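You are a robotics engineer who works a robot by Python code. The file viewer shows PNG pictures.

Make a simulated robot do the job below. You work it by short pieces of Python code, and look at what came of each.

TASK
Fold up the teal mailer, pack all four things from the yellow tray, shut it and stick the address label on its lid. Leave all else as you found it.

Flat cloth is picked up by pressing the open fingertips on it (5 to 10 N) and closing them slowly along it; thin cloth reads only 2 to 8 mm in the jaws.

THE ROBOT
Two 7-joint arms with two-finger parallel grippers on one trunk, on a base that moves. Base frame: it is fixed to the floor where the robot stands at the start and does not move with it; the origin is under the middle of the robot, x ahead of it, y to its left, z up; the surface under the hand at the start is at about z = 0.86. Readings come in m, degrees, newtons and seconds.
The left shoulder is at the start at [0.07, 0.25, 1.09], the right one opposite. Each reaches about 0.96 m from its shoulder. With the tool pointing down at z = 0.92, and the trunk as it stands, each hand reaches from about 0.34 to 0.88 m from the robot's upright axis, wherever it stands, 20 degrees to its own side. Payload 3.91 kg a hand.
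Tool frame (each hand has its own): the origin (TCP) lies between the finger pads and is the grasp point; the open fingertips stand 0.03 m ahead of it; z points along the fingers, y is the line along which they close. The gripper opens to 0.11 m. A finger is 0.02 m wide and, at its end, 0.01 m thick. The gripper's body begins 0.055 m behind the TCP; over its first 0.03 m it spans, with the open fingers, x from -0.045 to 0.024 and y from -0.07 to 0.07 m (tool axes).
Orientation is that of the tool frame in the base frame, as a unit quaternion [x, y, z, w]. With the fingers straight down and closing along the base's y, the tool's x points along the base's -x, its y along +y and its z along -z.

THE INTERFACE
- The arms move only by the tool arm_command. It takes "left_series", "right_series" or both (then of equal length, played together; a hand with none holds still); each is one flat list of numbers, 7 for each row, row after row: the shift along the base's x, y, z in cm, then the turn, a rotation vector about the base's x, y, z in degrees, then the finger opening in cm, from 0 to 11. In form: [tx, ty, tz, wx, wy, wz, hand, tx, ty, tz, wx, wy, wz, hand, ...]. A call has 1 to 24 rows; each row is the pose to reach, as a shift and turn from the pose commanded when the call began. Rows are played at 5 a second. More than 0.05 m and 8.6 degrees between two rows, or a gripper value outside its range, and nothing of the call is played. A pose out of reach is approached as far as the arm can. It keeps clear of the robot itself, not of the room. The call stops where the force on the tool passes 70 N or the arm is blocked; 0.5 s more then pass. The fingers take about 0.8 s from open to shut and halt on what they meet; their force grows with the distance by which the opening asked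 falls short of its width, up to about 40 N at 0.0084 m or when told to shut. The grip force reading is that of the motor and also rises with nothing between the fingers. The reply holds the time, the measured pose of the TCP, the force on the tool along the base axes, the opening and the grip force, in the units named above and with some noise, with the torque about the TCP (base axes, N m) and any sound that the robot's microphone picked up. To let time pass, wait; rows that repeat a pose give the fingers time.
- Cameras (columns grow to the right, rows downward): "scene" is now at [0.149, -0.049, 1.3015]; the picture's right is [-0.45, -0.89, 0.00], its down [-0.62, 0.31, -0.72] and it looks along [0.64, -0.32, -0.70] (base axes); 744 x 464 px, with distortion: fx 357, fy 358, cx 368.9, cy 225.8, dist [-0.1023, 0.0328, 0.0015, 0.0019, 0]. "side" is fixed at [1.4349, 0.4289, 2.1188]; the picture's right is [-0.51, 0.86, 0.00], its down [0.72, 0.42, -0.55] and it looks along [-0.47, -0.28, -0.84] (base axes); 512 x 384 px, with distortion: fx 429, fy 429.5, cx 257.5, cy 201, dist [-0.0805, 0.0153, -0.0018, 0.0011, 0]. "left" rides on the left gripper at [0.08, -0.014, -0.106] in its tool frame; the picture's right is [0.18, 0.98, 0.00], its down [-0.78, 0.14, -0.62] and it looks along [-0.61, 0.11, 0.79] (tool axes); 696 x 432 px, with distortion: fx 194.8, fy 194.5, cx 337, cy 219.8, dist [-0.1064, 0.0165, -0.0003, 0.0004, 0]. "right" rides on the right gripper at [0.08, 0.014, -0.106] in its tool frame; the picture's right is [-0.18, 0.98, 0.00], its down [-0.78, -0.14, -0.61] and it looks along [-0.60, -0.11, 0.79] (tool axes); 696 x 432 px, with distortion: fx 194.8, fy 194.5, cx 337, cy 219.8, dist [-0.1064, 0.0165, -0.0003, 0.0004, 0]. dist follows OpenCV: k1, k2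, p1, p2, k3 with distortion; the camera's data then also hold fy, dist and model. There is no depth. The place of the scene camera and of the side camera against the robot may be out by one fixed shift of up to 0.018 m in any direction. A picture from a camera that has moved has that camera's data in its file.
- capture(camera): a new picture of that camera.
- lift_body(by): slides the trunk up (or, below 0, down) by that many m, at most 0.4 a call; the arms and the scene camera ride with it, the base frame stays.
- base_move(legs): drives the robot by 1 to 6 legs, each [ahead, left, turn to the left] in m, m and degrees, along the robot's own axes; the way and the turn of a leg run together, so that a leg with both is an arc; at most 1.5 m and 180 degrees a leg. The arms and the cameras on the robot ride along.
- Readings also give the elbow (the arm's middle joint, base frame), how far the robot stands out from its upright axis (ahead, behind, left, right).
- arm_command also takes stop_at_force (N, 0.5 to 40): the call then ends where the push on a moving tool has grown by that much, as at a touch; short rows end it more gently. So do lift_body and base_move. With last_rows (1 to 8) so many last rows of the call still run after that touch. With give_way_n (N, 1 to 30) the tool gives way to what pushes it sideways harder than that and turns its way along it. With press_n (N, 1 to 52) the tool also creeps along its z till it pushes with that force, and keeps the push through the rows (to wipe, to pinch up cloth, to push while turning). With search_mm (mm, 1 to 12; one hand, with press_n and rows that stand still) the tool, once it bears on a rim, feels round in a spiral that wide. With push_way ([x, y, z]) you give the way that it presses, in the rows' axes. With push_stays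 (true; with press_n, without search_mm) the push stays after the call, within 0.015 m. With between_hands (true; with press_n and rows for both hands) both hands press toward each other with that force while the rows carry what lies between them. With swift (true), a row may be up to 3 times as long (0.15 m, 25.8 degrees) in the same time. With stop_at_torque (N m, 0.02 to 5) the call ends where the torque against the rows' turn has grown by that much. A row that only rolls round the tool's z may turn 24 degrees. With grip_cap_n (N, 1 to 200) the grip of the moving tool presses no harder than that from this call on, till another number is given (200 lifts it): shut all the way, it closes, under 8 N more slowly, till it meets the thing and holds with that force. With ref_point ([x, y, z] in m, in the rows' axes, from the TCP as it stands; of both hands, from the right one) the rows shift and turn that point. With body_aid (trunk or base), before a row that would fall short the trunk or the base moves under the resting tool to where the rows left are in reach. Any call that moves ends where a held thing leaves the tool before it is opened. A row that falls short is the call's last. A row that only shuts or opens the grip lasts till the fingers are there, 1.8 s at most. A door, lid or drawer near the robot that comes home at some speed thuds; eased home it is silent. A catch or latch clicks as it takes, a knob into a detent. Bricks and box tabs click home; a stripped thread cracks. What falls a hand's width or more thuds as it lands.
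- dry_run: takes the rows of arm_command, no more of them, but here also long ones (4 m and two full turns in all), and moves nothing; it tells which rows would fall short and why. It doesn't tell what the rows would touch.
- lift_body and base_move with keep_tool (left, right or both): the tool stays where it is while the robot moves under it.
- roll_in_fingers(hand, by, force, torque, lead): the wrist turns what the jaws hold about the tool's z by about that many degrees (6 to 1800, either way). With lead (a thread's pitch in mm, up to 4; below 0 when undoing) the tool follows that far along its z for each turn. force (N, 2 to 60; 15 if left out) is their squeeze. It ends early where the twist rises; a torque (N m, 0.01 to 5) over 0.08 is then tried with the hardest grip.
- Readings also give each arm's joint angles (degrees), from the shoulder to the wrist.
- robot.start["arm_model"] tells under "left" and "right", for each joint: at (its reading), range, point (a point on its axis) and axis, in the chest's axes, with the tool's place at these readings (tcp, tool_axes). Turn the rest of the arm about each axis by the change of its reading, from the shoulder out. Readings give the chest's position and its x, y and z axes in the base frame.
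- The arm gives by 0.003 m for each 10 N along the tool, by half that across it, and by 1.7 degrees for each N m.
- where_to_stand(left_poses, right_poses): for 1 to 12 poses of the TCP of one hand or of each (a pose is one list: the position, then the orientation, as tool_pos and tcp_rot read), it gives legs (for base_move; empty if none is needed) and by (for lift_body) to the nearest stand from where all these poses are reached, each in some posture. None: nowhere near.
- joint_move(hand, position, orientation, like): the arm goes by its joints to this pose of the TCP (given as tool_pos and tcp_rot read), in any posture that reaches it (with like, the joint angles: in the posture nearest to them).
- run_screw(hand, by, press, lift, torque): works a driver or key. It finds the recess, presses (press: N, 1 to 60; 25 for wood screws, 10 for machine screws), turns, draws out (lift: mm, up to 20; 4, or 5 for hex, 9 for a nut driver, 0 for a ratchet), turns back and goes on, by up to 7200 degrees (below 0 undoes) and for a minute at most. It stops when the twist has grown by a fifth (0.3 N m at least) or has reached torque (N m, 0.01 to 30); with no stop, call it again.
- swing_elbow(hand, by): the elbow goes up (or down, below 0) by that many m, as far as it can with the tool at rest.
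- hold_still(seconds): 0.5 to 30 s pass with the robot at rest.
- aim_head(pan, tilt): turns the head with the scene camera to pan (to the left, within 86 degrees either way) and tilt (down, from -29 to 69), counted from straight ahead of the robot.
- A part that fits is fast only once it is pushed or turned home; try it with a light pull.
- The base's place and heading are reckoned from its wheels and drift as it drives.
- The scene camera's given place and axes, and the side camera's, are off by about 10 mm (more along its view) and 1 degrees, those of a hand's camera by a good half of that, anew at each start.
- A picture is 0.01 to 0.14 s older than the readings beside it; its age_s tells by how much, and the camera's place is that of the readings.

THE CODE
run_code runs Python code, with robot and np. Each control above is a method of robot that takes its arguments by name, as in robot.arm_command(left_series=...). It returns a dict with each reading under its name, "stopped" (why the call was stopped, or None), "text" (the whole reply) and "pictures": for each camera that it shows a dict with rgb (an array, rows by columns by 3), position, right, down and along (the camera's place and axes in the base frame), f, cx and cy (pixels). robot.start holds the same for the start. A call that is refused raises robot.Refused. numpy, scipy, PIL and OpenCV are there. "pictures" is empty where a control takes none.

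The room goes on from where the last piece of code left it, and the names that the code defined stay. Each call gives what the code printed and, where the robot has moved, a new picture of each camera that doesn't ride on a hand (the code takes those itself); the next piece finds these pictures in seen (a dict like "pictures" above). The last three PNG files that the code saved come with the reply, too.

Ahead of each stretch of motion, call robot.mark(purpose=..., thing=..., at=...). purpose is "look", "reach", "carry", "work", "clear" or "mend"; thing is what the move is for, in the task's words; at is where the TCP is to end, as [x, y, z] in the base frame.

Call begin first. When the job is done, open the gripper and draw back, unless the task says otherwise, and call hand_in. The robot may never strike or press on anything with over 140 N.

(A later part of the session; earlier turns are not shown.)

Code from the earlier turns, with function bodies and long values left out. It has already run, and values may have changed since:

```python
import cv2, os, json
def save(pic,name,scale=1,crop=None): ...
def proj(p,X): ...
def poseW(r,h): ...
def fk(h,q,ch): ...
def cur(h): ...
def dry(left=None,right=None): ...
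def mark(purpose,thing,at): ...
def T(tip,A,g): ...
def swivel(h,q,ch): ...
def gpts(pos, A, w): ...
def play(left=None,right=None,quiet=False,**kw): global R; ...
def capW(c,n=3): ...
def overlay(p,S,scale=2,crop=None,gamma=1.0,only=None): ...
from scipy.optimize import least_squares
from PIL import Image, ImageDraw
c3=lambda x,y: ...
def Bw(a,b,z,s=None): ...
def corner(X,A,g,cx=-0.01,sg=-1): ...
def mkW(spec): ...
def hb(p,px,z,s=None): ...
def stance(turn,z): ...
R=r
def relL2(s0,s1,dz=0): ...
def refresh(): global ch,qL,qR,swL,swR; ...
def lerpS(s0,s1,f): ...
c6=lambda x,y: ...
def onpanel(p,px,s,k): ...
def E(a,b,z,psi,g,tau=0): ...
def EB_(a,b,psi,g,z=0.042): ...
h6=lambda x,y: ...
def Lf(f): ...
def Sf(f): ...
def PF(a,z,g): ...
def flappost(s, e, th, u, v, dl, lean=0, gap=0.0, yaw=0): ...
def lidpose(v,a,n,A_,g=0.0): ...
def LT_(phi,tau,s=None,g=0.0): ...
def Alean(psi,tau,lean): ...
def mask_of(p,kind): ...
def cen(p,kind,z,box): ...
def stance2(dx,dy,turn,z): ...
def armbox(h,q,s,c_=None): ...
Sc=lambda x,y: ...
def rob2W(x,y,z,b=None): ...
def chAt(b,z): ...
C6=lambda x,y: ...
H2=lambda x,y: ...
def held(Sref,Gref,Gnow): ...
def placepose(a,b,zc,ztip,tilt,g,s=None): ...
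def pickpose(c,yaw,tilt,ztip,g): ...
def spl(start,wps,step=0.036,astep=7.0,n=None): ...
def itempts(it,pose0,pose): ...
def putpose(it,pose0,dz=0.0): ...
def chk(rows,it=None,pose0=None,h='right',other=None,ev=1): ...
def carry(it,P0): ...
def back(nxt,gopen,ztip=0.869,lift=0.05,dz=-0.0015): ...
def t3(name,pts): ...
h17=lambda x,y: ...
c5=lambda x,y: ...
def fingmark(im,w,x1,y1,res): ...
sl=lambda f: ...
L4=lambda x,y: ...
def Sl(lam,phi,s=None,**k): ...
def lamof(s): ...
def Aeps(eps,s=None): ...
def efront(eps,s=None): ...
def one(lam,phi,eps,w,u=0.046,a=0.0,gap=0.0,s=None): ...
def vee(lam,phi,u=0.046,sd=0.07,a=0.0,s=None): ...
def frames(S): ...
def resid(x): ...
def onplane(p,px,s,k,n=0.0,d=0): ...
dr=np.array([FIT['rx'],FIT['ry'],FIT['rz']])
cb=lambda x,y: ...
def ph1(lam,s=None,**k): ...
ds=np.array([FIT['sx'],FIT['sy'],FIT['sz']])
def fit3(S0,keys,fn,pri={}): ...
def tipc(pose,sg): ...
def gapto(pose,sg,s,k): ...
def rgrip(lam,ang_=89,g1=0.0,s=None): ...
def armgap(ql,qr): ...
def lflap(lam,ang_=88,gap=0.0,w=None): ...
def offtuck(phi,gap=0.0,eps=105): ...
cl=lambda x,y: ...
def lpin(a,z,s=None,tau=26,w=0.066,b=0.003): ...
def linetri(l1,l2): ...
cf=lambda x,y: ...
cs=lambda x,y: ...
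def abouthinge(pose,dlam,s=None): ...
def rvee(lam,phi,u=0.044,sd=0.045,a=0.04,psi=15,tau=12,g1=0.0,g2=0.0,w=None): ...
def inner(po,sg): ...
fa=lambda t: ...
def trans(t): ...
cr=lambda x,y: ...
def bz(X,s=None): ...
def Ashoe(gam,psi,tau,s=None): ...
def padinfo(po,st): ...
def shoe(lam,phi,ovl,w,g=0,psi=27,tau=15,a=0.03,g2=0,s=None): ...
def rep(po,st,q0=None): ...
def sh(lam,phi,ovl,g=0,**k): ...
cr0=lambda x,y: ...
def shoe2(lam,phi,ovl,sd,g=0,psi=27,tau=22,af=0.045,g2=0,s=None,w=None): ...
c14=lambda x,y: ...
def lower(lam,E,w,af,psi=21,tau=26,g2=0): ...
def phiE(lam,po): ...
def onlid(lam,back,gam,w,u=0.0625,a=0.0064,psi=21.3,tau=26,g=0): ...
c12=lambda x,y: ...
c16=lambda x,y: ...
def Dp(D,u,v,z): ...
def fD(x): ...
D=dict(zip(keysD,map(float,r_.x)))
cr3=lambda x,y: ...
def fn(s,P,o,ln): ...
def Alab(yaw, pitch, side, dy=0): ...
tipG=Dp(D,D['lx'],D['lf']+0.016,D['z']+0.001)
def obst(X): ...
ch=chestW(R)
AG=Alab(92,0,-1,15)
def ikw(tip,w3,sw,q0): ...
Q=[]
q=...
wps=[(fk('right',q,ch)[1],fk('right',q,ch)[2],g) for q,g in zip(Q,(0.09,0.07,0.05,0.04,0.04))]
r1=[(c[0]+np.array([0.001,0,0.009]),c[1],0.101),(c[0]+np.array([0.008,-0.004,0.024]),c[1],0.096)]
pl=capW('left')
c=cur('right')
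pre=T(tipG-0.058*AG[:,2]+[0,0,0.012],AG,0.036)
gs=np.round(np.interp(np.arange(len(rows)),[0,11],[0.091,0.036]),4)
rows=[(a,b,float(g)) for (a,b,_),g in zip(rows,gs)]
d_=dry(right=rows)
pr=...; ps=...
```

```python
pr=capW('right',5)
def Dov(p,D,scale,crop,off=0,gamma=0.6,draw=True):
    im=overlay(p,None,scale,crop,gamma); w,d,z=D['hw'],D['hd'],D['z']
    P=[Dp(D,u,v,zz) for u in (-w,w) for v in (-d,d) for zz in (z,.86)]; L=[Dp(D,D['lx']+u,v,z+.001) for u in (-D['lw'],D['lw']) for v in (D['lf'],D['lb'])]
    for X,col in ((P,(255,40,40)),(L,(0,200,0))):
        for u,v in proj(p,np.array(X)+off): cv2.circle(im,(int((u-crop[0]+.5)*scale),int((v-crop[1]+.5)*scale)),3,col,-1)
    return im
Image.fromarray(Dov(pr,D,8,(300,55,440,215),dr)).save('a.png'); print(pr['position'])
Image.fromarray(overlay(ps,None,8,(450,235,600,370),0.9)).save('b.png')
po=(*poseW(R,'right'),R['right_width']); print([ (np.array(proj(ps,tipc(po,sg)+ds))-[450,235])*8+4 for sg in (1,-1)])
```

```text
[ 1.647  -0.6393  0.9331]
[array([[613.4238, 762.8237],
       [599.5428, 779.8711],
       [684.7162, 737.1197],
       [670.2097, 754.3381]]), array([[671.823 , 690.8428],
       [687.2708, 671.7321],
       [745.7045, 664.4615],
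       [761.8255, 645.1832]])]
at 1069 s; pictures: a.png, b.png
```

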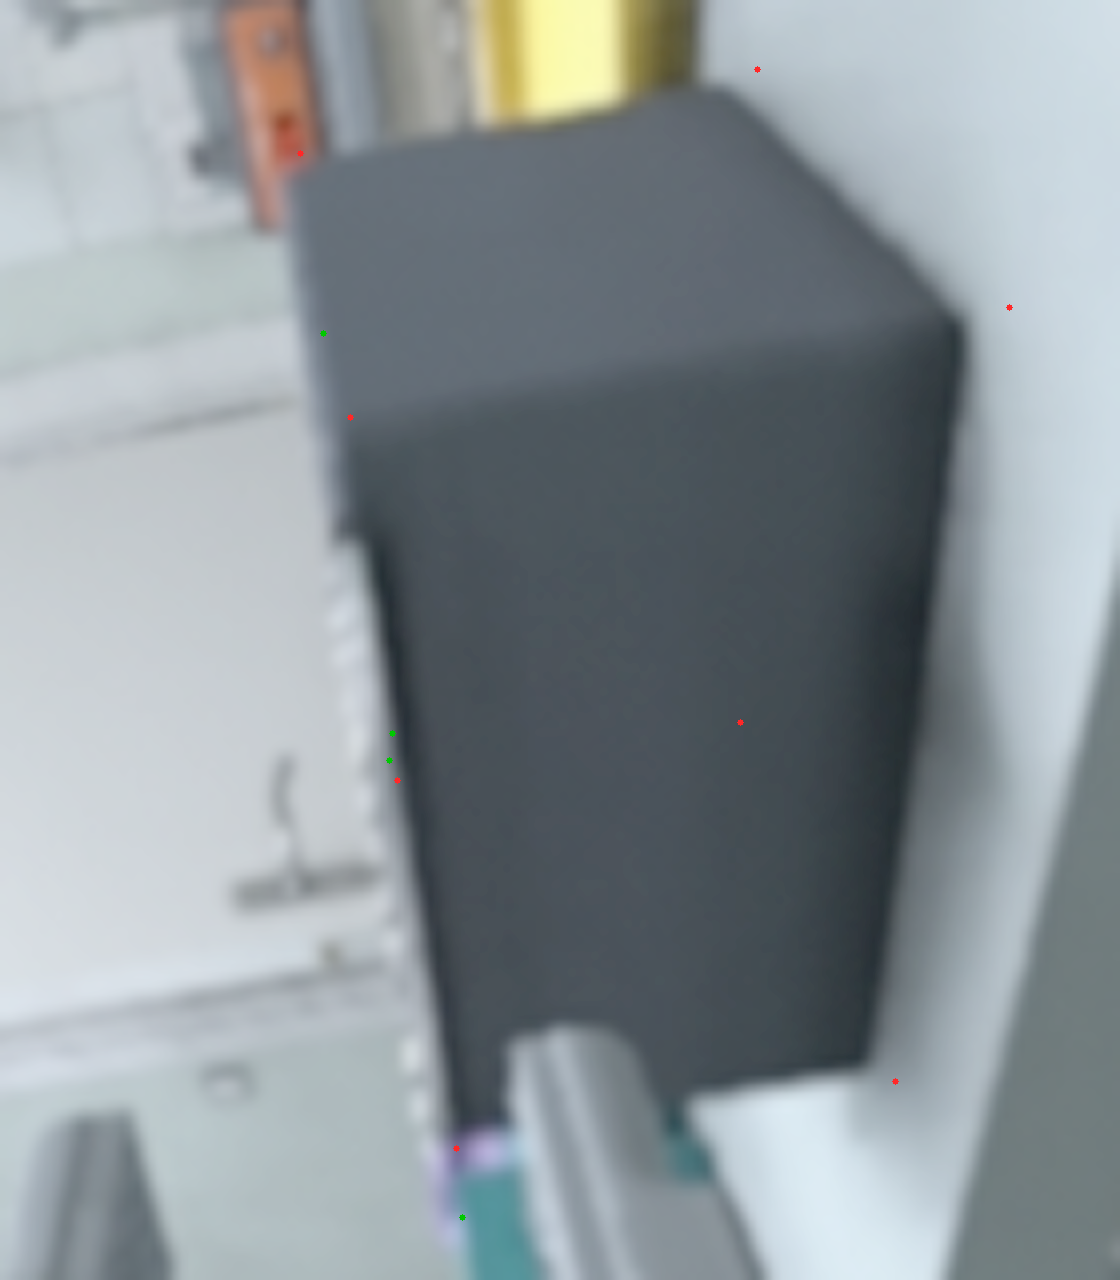

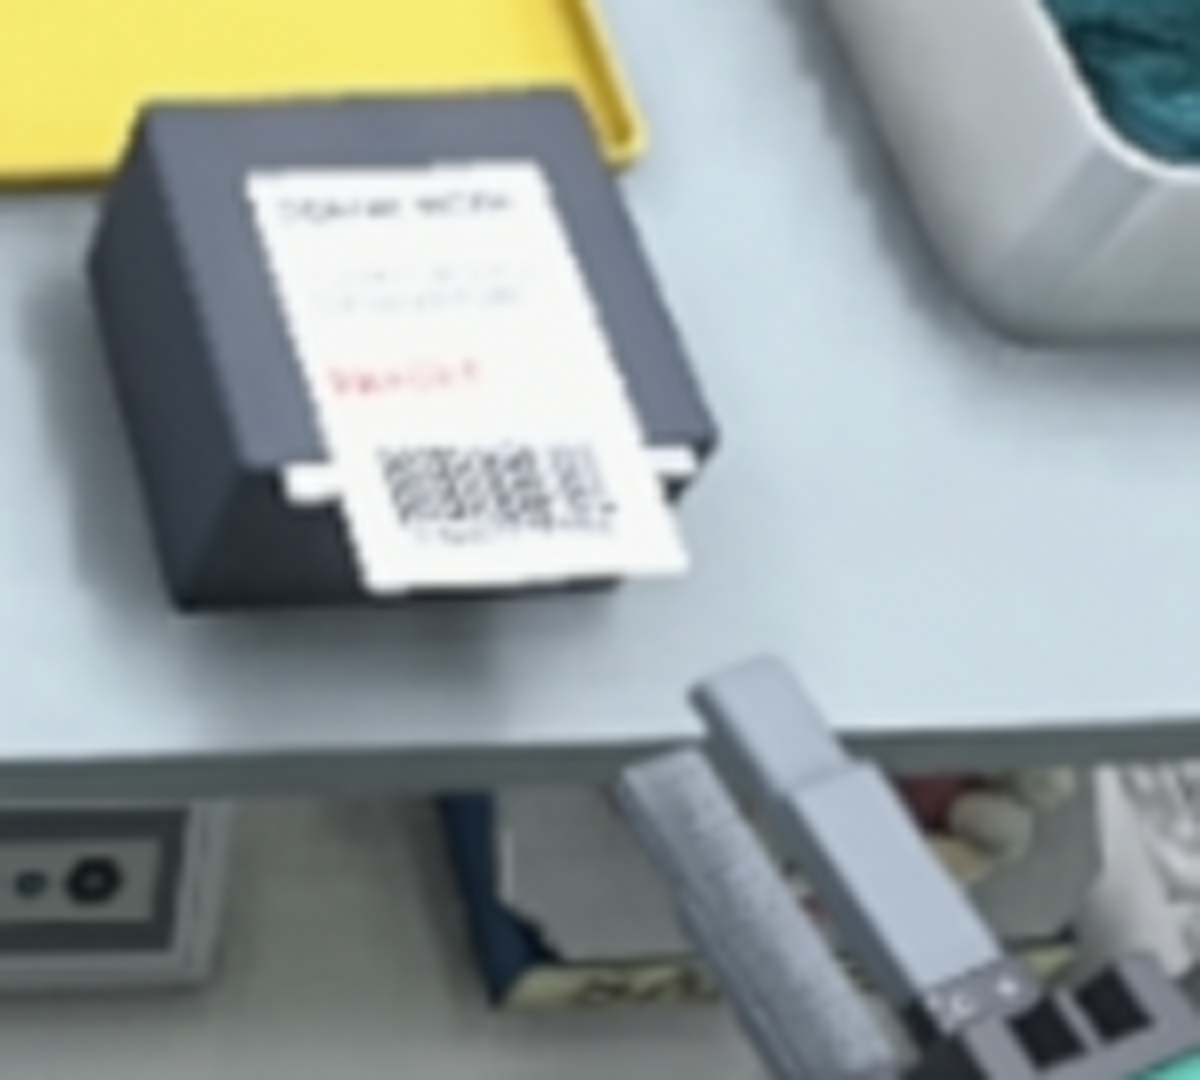

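```python
c8=lambda x,y:(300+(x+.5)/8-.5,55+(y+.5)/8-.5); c8s=lambda x,y:(450+(x+.5)/8-.5,235+(y+.5)/8-.5)
keysE=['x','y','yaw','hw','hd','z','zb','lw','lf','lb','lx','ex','ey','ez','rz']
E0=dict(D,zb=0.861,ex=ds[0],ey=ds[1],ez=ds[2],rz=0)
def fE(x):
    D=dict(zip(keysE,x)); out=[]; w,d,z,zb=D['hw'],D['hd'],D['z'],D['zb']; e=np.array([D['ex'],D['ey'],D['ez']])
    def o(p,X,px,off,wt=1): out.extend((proj(p,X+off)[0]-np.array(px))*wt)
    for (u,v,zz),q in (((-w,d,z),(143,103)),((w,d,z),(575,88)),((-w,-d,z),(246,468)),((w,-d,z),(720,443)),((-w,-d,zb),(178,611)),((-w,d,zb),(88,262)),((D['lx']-D['lw'],D['lb'],z+.001),(245,175)),((D['lx']+D['lw'],D['lb'],z+.001),(535,161)),((D['lx']-D['lw'],D['lf'],z+.001),(372,593)),((D['lx']+D['lw'],D['lf'],z+.001),(690,570))): o(ps,Dp(D,u,v,zz),c8s(*q),e)
    lo,hi=tipc(po,1),tipc(po,-1)
    o(ps,lo[0],c8s(625,770),e); o(ps,lo[2],c8s(697,746),e); o(ps,hi[1],c8s(697,678),e); o(ps,hi[3],c8s(772,652),e)
    for (u,v,zz),q in (((w,d,z),(292,176)),((w,-d,z),(352,425)),((w,d,zb),(718,86)),((w,-d,zb),(966,320)),((-w,-d,zb),(870,1064)),((-w,-d,z),(450,1135))): o(pr,Dp(D,u,v,zz),c8(*q),np.array([0,0,D['rz']]),.6)
    out+= [(D['ez']-ds[2])/0.002,D['rz']/0.002]
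    return np.array(out)
r_=least_squares(fE,[E0[k] for k in keysE],x_scale=[1 if k=='yaw' else .003 for k in keysE]); E=dict(zip(keysE,map(float,r_.x))); print({k:round(v,4) for k,v in E.items()}); print(r_.fun.round(1))
print(Dp(E,E['lx'],E['lf'],E['z']),Dp(E,0,-E['hd'],E['z']))
```

```text
{'x': 1.5091, 'y': -0.4103, 'yaw': 2.1892, 'hw': 0.0578, 'hd': 0.053, 'z': 0.9314, 'zb': 0.8624, 'lw': 0.0383, 'lf': -0.0866, 'lb': 0.0297, 'lx': 0.0008, 'ex': 0.0102, 'ey': 0.0001, 'ez': 0.0005, 'rz': 0.0001}
[ 0.1  0.5 -0.3 -0.1  0.2  0.2 -0.6 -0.2  0.2 -0.5  0.2 -0.5 -0.   0.
 -0.1  0.   0.  -0.1  0.1  0.1 -0.1  0.1 -0.2 -0.1  0.2  0.3  0.2  0.2
  0.4 -0.7 -0.7 -0.   1.   0.  -0.1 -0.  -0.2  0.8 -0.1  0.3  0.1  0.1]
[ 1.5132 -0.4968  0.9314] [ 1.5111 -0.4633  0.9314]
at 1069 s; pictures: none, as the robot has not moved
```

```python
D=dict(D,**{k:E[k] for k in ('x','y','yaw','hw','hd','z','lw','lf','lb','lx')})
AG=Alab(90+D['yaw'],0,-1,15); tipG=Dp(D,D['lx'],D['lf']+0.016,D['z']+0.0012)
g=T(tipG,AG,0.02); c=cur('right')
rows=[T(tipG-0.045*AG[:,2]+[0,0,0.005],AG,0.031),T(tipG-0.027*AG[:,2]+[0,0,0.001],AG,0.026),T(tipG-0.011*AG[:,2],AG,0.021),T(tipG-0.002*AG[:,2],AG,0.016),T(tipG,AG,0.012)]
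mark('reach','address label',g[0])
r=play(right=rows,grip_cap_n=20)
pr=capW('right',5); ps=capW('scene',5)
Image.fromarray(Dov(pr,D,7,(270,60,430,260),0)).save('a.png'); Image.fromarray(overlay(ps,None,8,(450,235,600,370),0.9)).save('b.png')
```

```text
t 1070.4 stopped: None
  right tcp [ 1.5194 -0.5094  0.9317] tip [ 1.5103 -0.4808  0.9319] z [-0.3   0.95  0.01] F [ 0.3 -0.1  0.2] T [0.02 0.01 0.  ] w 0.012 gf 0.0 
     elbow [ 1.7  -1.03  1.03] [-28.7, 33.7, -11.0, 114.5, -139.0, -13.2, 72.5]
  >> right joints allow a turn about the tool's z of: [130.0, -260.0]
at 1070 s; pictures: scene, side, a.png, b.png
```

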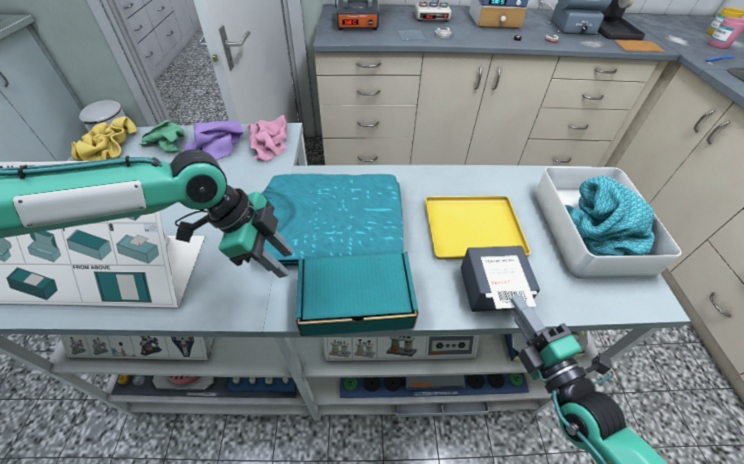

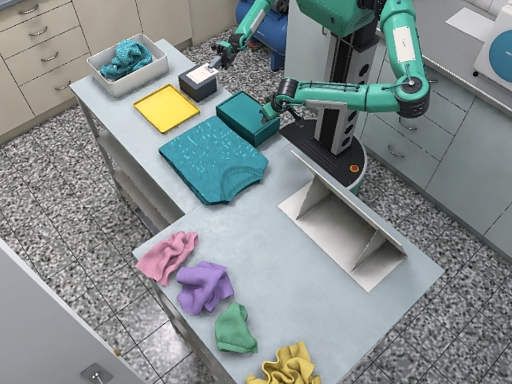

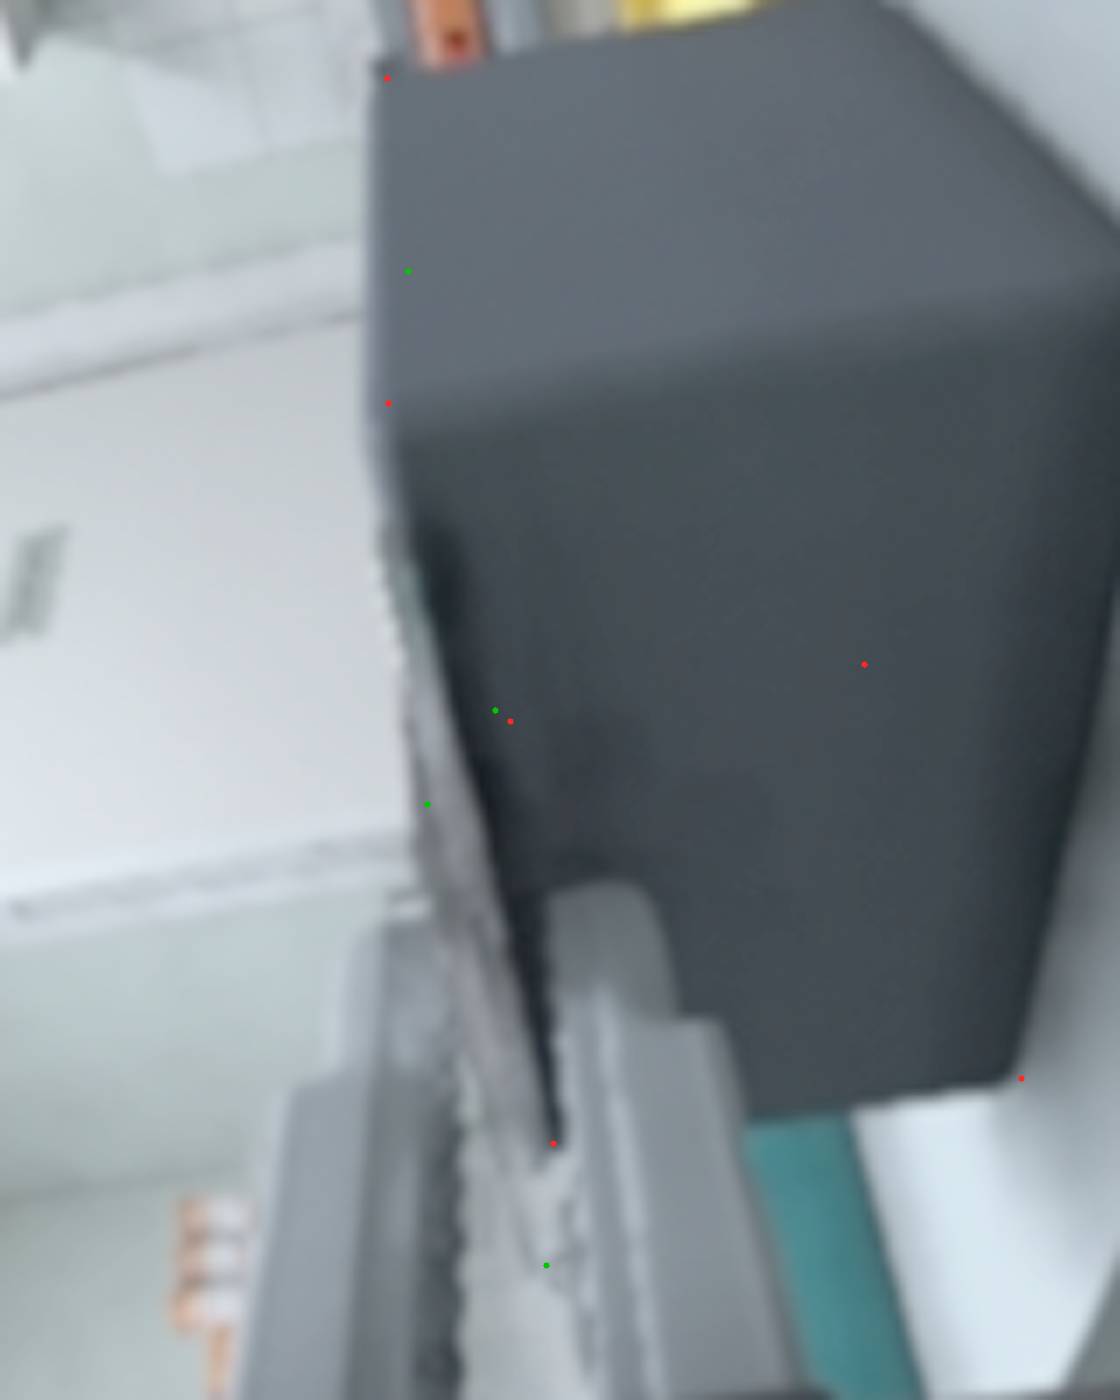

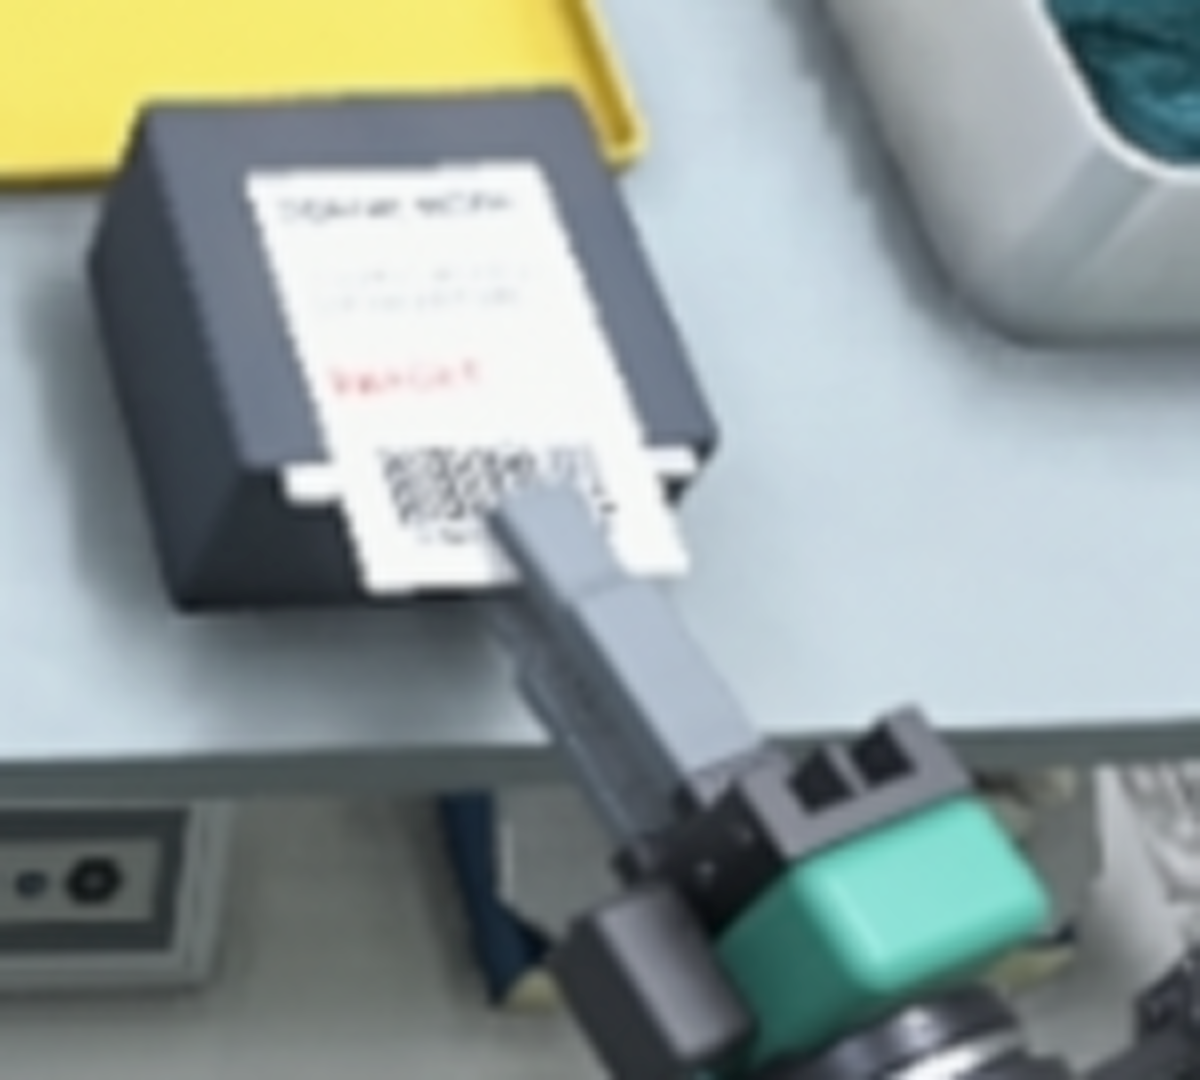

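```python
tipG=tipG+[0,0,0.0016]
mark('reach','address label',T(tipG,AG,0)[0])
r=play(right=[T(tipG,AG,0.006),T(tipG,AG,0.0),T(tipG,AG,0.0)],grip_cap_n=20)
pr=capW('right',5); ps=capW('scene',5)
Image.fromarray(Dov(pr,D,7,(270,60,430,260),0)).save('a.png'); Image.fromarray(overlay(ps,None,8,(450,235,600,370),0.9)).save('b.png')
```

```text
t 1075.8 stopped: None
  right tcp [ 1.5224 -0.5101  0.936 ] tip [ 1.5135 -0.4815  0.936 ] z [-0.3   0.95 -0.  ] F [-2.1 -0.3  3.3] T [ 0.18 -0.01 -0.03] w 0.0004 gf 6.4 
     elbow [ 1.7  -1.03  1.03] [-29.2, 33.2, -10.1, 115.3, -138.6, -12.1, 72.1]
  >> right joints allow a turn about the tool's z of: [130.0, -260.0]
at 1076 s; pictures: scene, side, a.png, b.png
```

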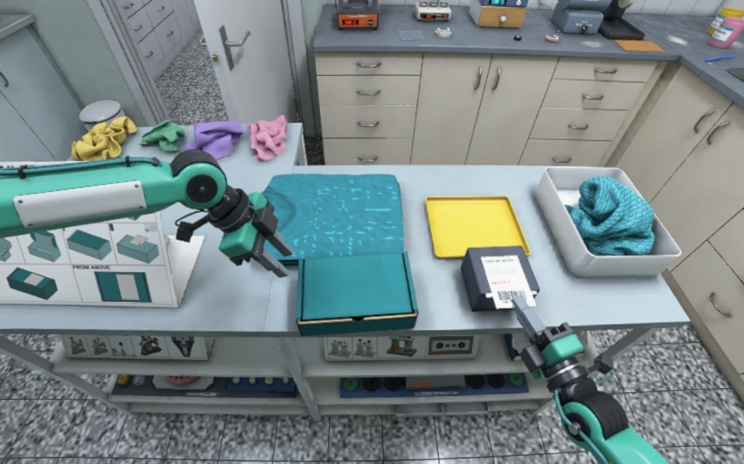

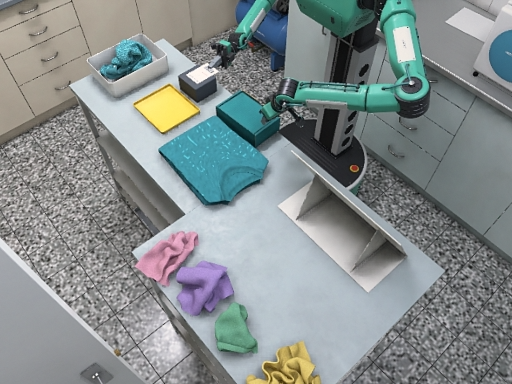

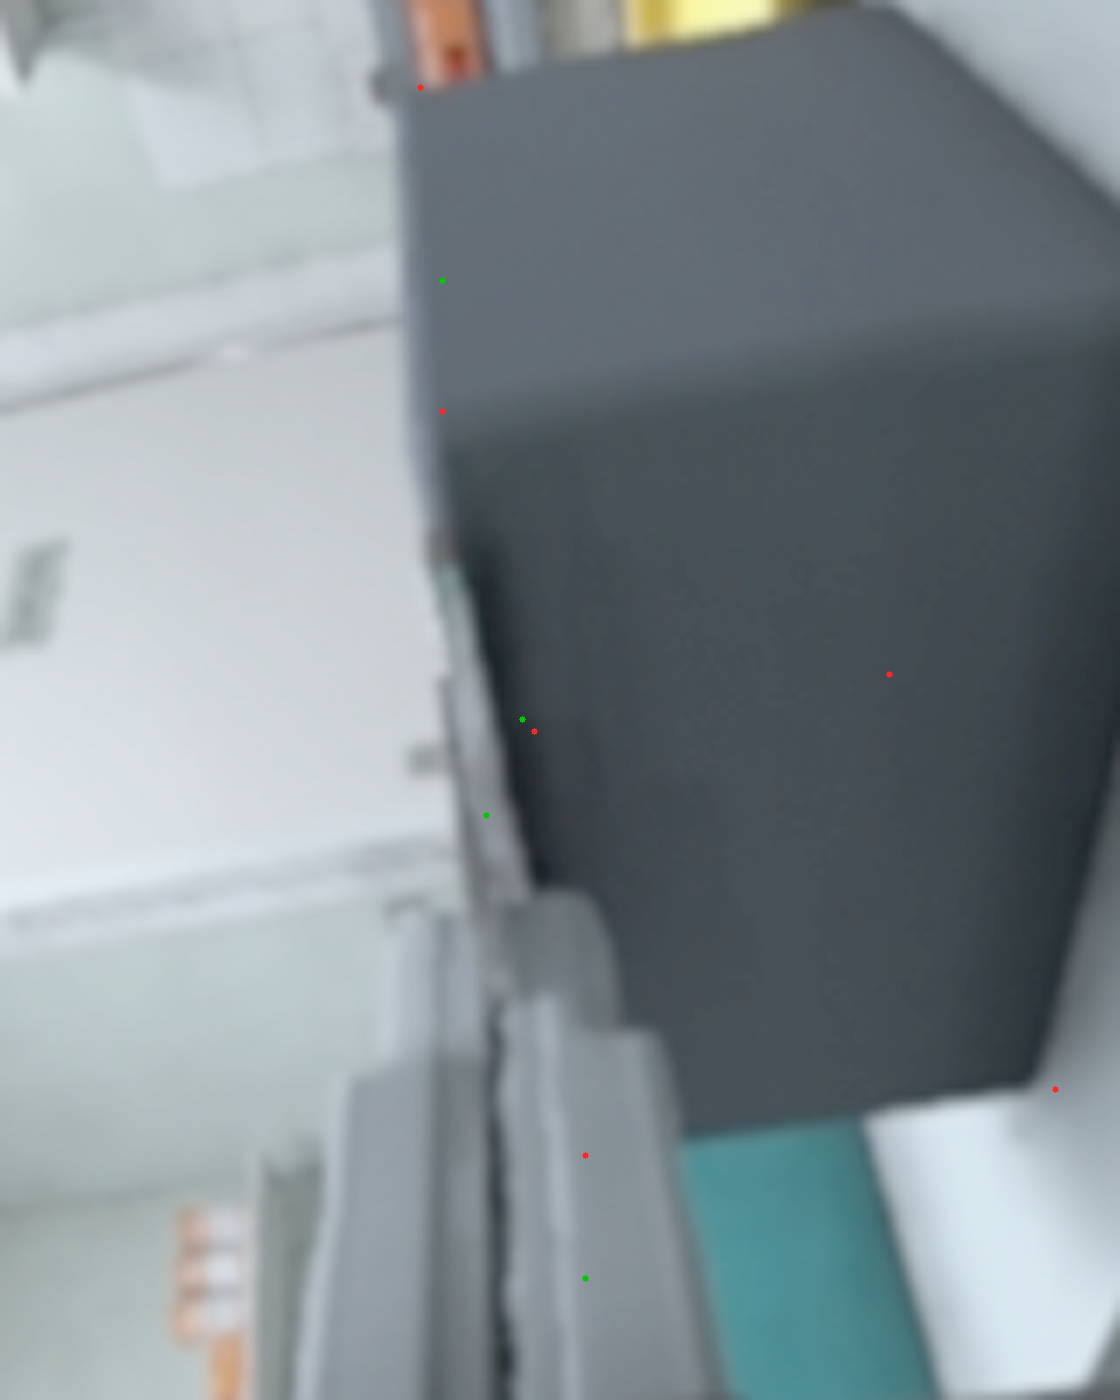

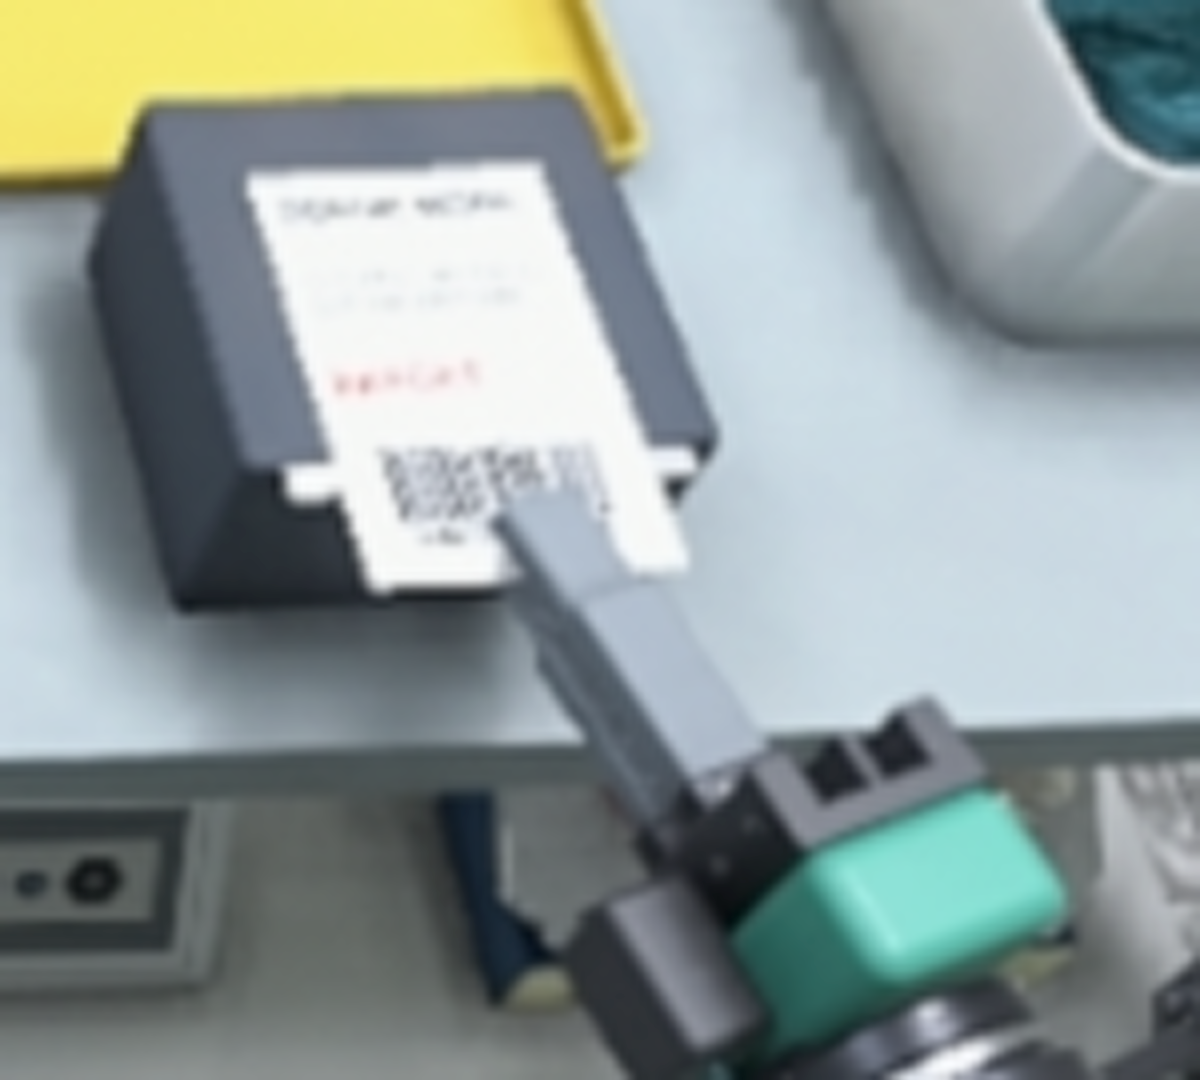

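```python
pm,Am=poseW(R,'right'); zl=(pm+0.03*Am[:,2])[2]
LABt=np.array([(Dp(D,D['lx']+u,v,zl)-pm)@Am for u,v in ((-D['lw'],D['lf']),(D['lw'],D['lf']),(D['lw'],D['lb']),(-D['lw'],D['lb']))]); print(LABt.round(4))
c=cur('right')
rows=[(c[0]+np.array(d),c[1],0.0) for d in ((0,-0.001,0.005),(0,-0.003,0.011),(-0.001,-0.005,0.017),(-0.003,-0.007,0.024))]
mark('carry','address label',Bw(0.022,-0.065,0.085))
r=play(right=rows,stop_at_force=10)
pr=capW('right',5); ps=capW('scene',5)
def Lov(p,scale,crop,off=0,gamma=0.8,pose=None):
    im=overlay(p,None,scale,crop,gamma); pm,Am=pose or poseW(R,'right')
    for u,v in proj(p,LABt@Am.T+pm+off): cv2.circle(im,(int((u-crop[0]+.5)*scale),int((v-crop[1]+.5)*scale)),3,(255,0,0),-1)
    return im
es=np.array([E['ex'],E['ey'],E['ez']])
Image.fromarray(Lov(pr,6,(270,60,450,260),0,0.6)).save('a.png'); Image.fromarray(Lov(ps,8,(450,235,600,370),es)).save('b.png')
```

```text
[[-0.0418  0.      0.0254]
 [ 0.0321  0.      0.0055]
 [ 0.0625  0.      0.1177]
 [-0.0115  0.      0.1377]]
t 1077.3 stopped: None
  right tcp [ 1.5189 -0.5177  0.958 ] tip [ 1.5102 -0.489   0.9578] z [-0.29  0.96 -0.01] F [-0.5 -0.2 -0.3] T [ 0.01  0.01 -0.01] w 0.0005 gf 5.9 
     elbow [ 1.69 -1.05  1.03] [-31.4, 31.7, -7.1, 119.8, -137.4, -8.0, 70.3]
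  >> right joints allow a turn about the tool's z of: [130.0, -260.0]
at 1077 s; pictures: scene, side, a.png, b.png
```

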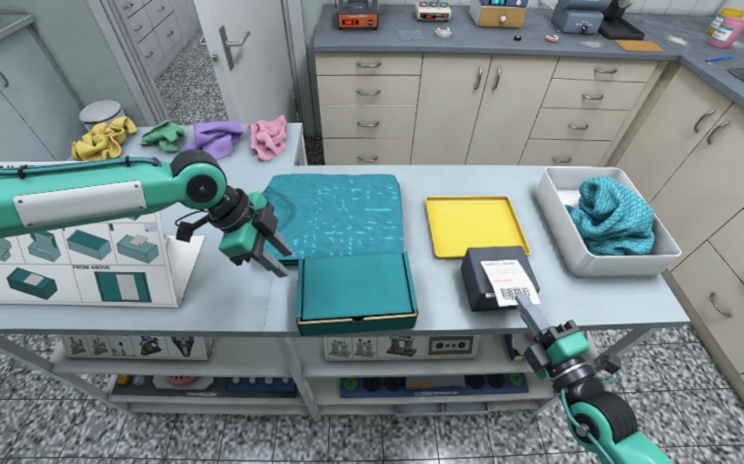

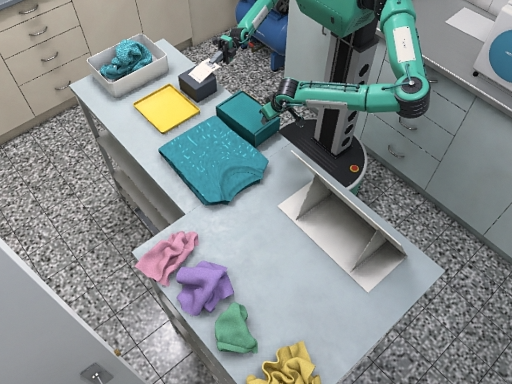

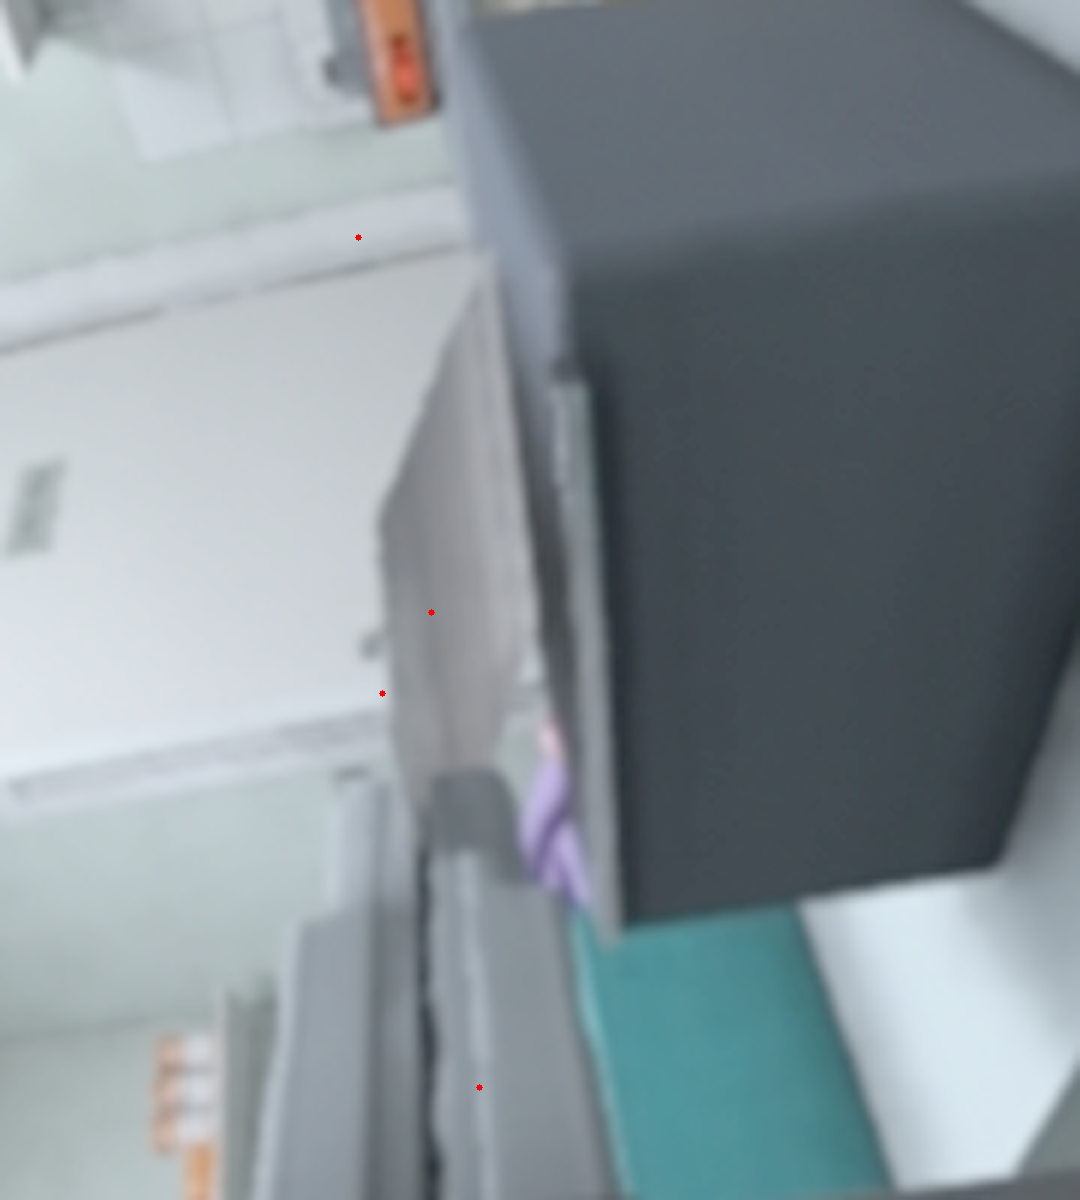

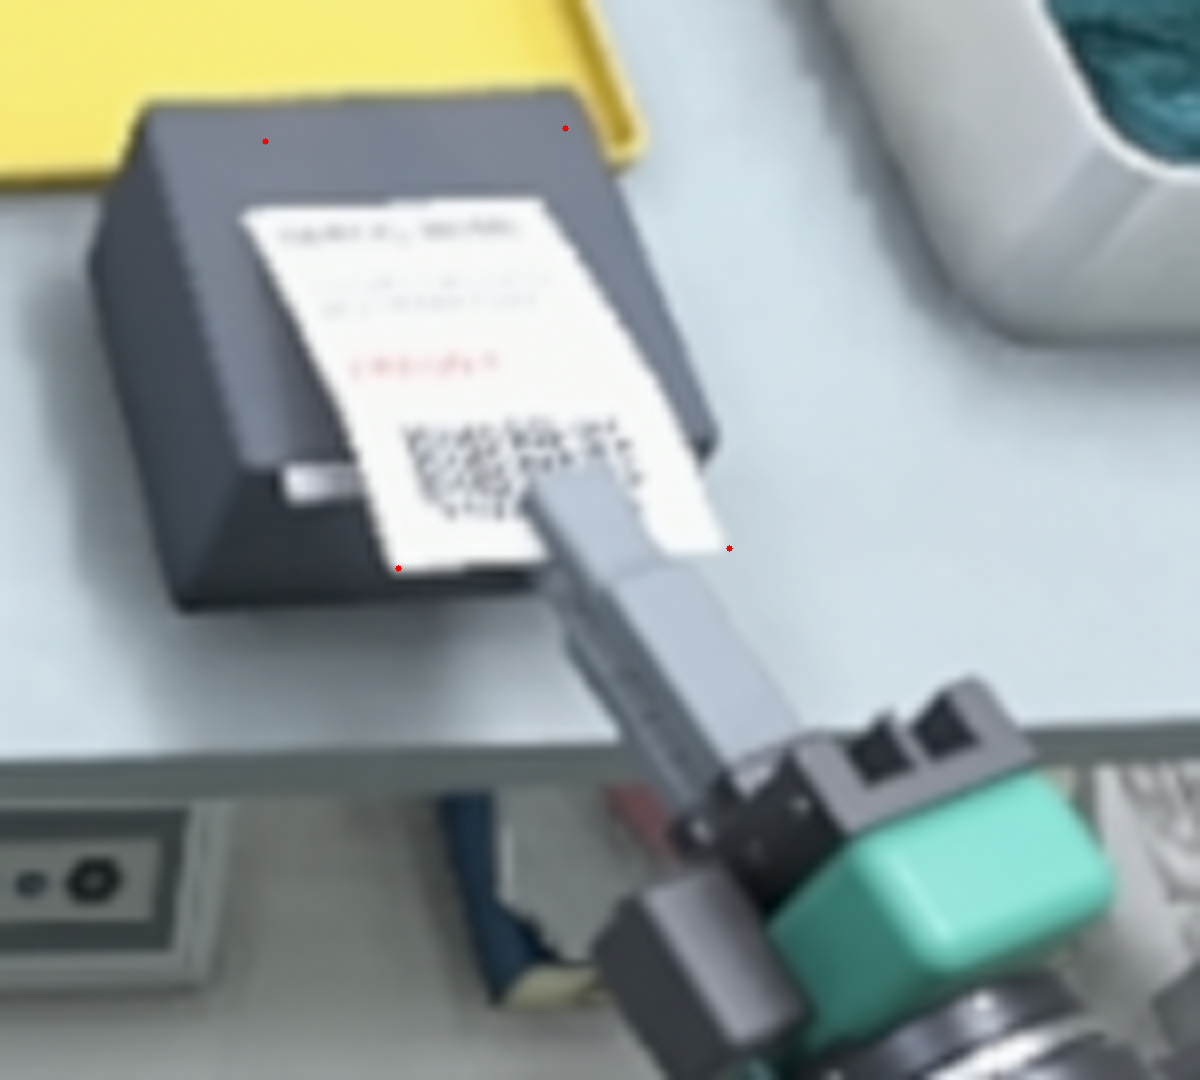

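```python
c=cur('right'); t0=c[0]+0.03*c[1][:,2]
wp=[T(t0+[-0.008,-0.002,0.022],AG,0),T(t0+[-0.04,-0.002,0.042],AG,0),T(t0+[-0.10,0.0,0.05],AG,0)]
rows=spl(c,wp,step=0.02)
d_=dry(right=rows)
if 'every row is in reach' in d_['text']:
    r=play(right=rows)
    pr=capW('right',5); ps=capW('scene',5); pl=capW('left',5)
    Image.fromarray(Lov(pr,5,(270,60,500,280),0,0.6)).save('a.png'); Image.fromarray(Lov(ps,8,(400,225,550,360),es)).save('b.png'); Image.fromarray(Lov(pl,6,(250,150,450,300),0,0.8)).save('c.png')
```

```text
every row is in reach
t 1079.6 stopped: None
  right tcp [ 1.4196 -0.518   1.0082] tip [ 1.4108 -0.4893  1.008 ] z [-0.29  0.96 -0.01] F [-0.9  0.9  0.2] T [0.   0.   0.01] w 0.0005 gf 6.0 
     elbow [ 1.54 -1.07  0.98] [-30.1, 9.4, -7.9, 129.1, -139.7, 10.1, 54.3]
  >> right joints allow a turn about the tool's z of: [80.0, -250.0]
at 1080 s; pictures: scene, side, a.png, b.png, c.png
```

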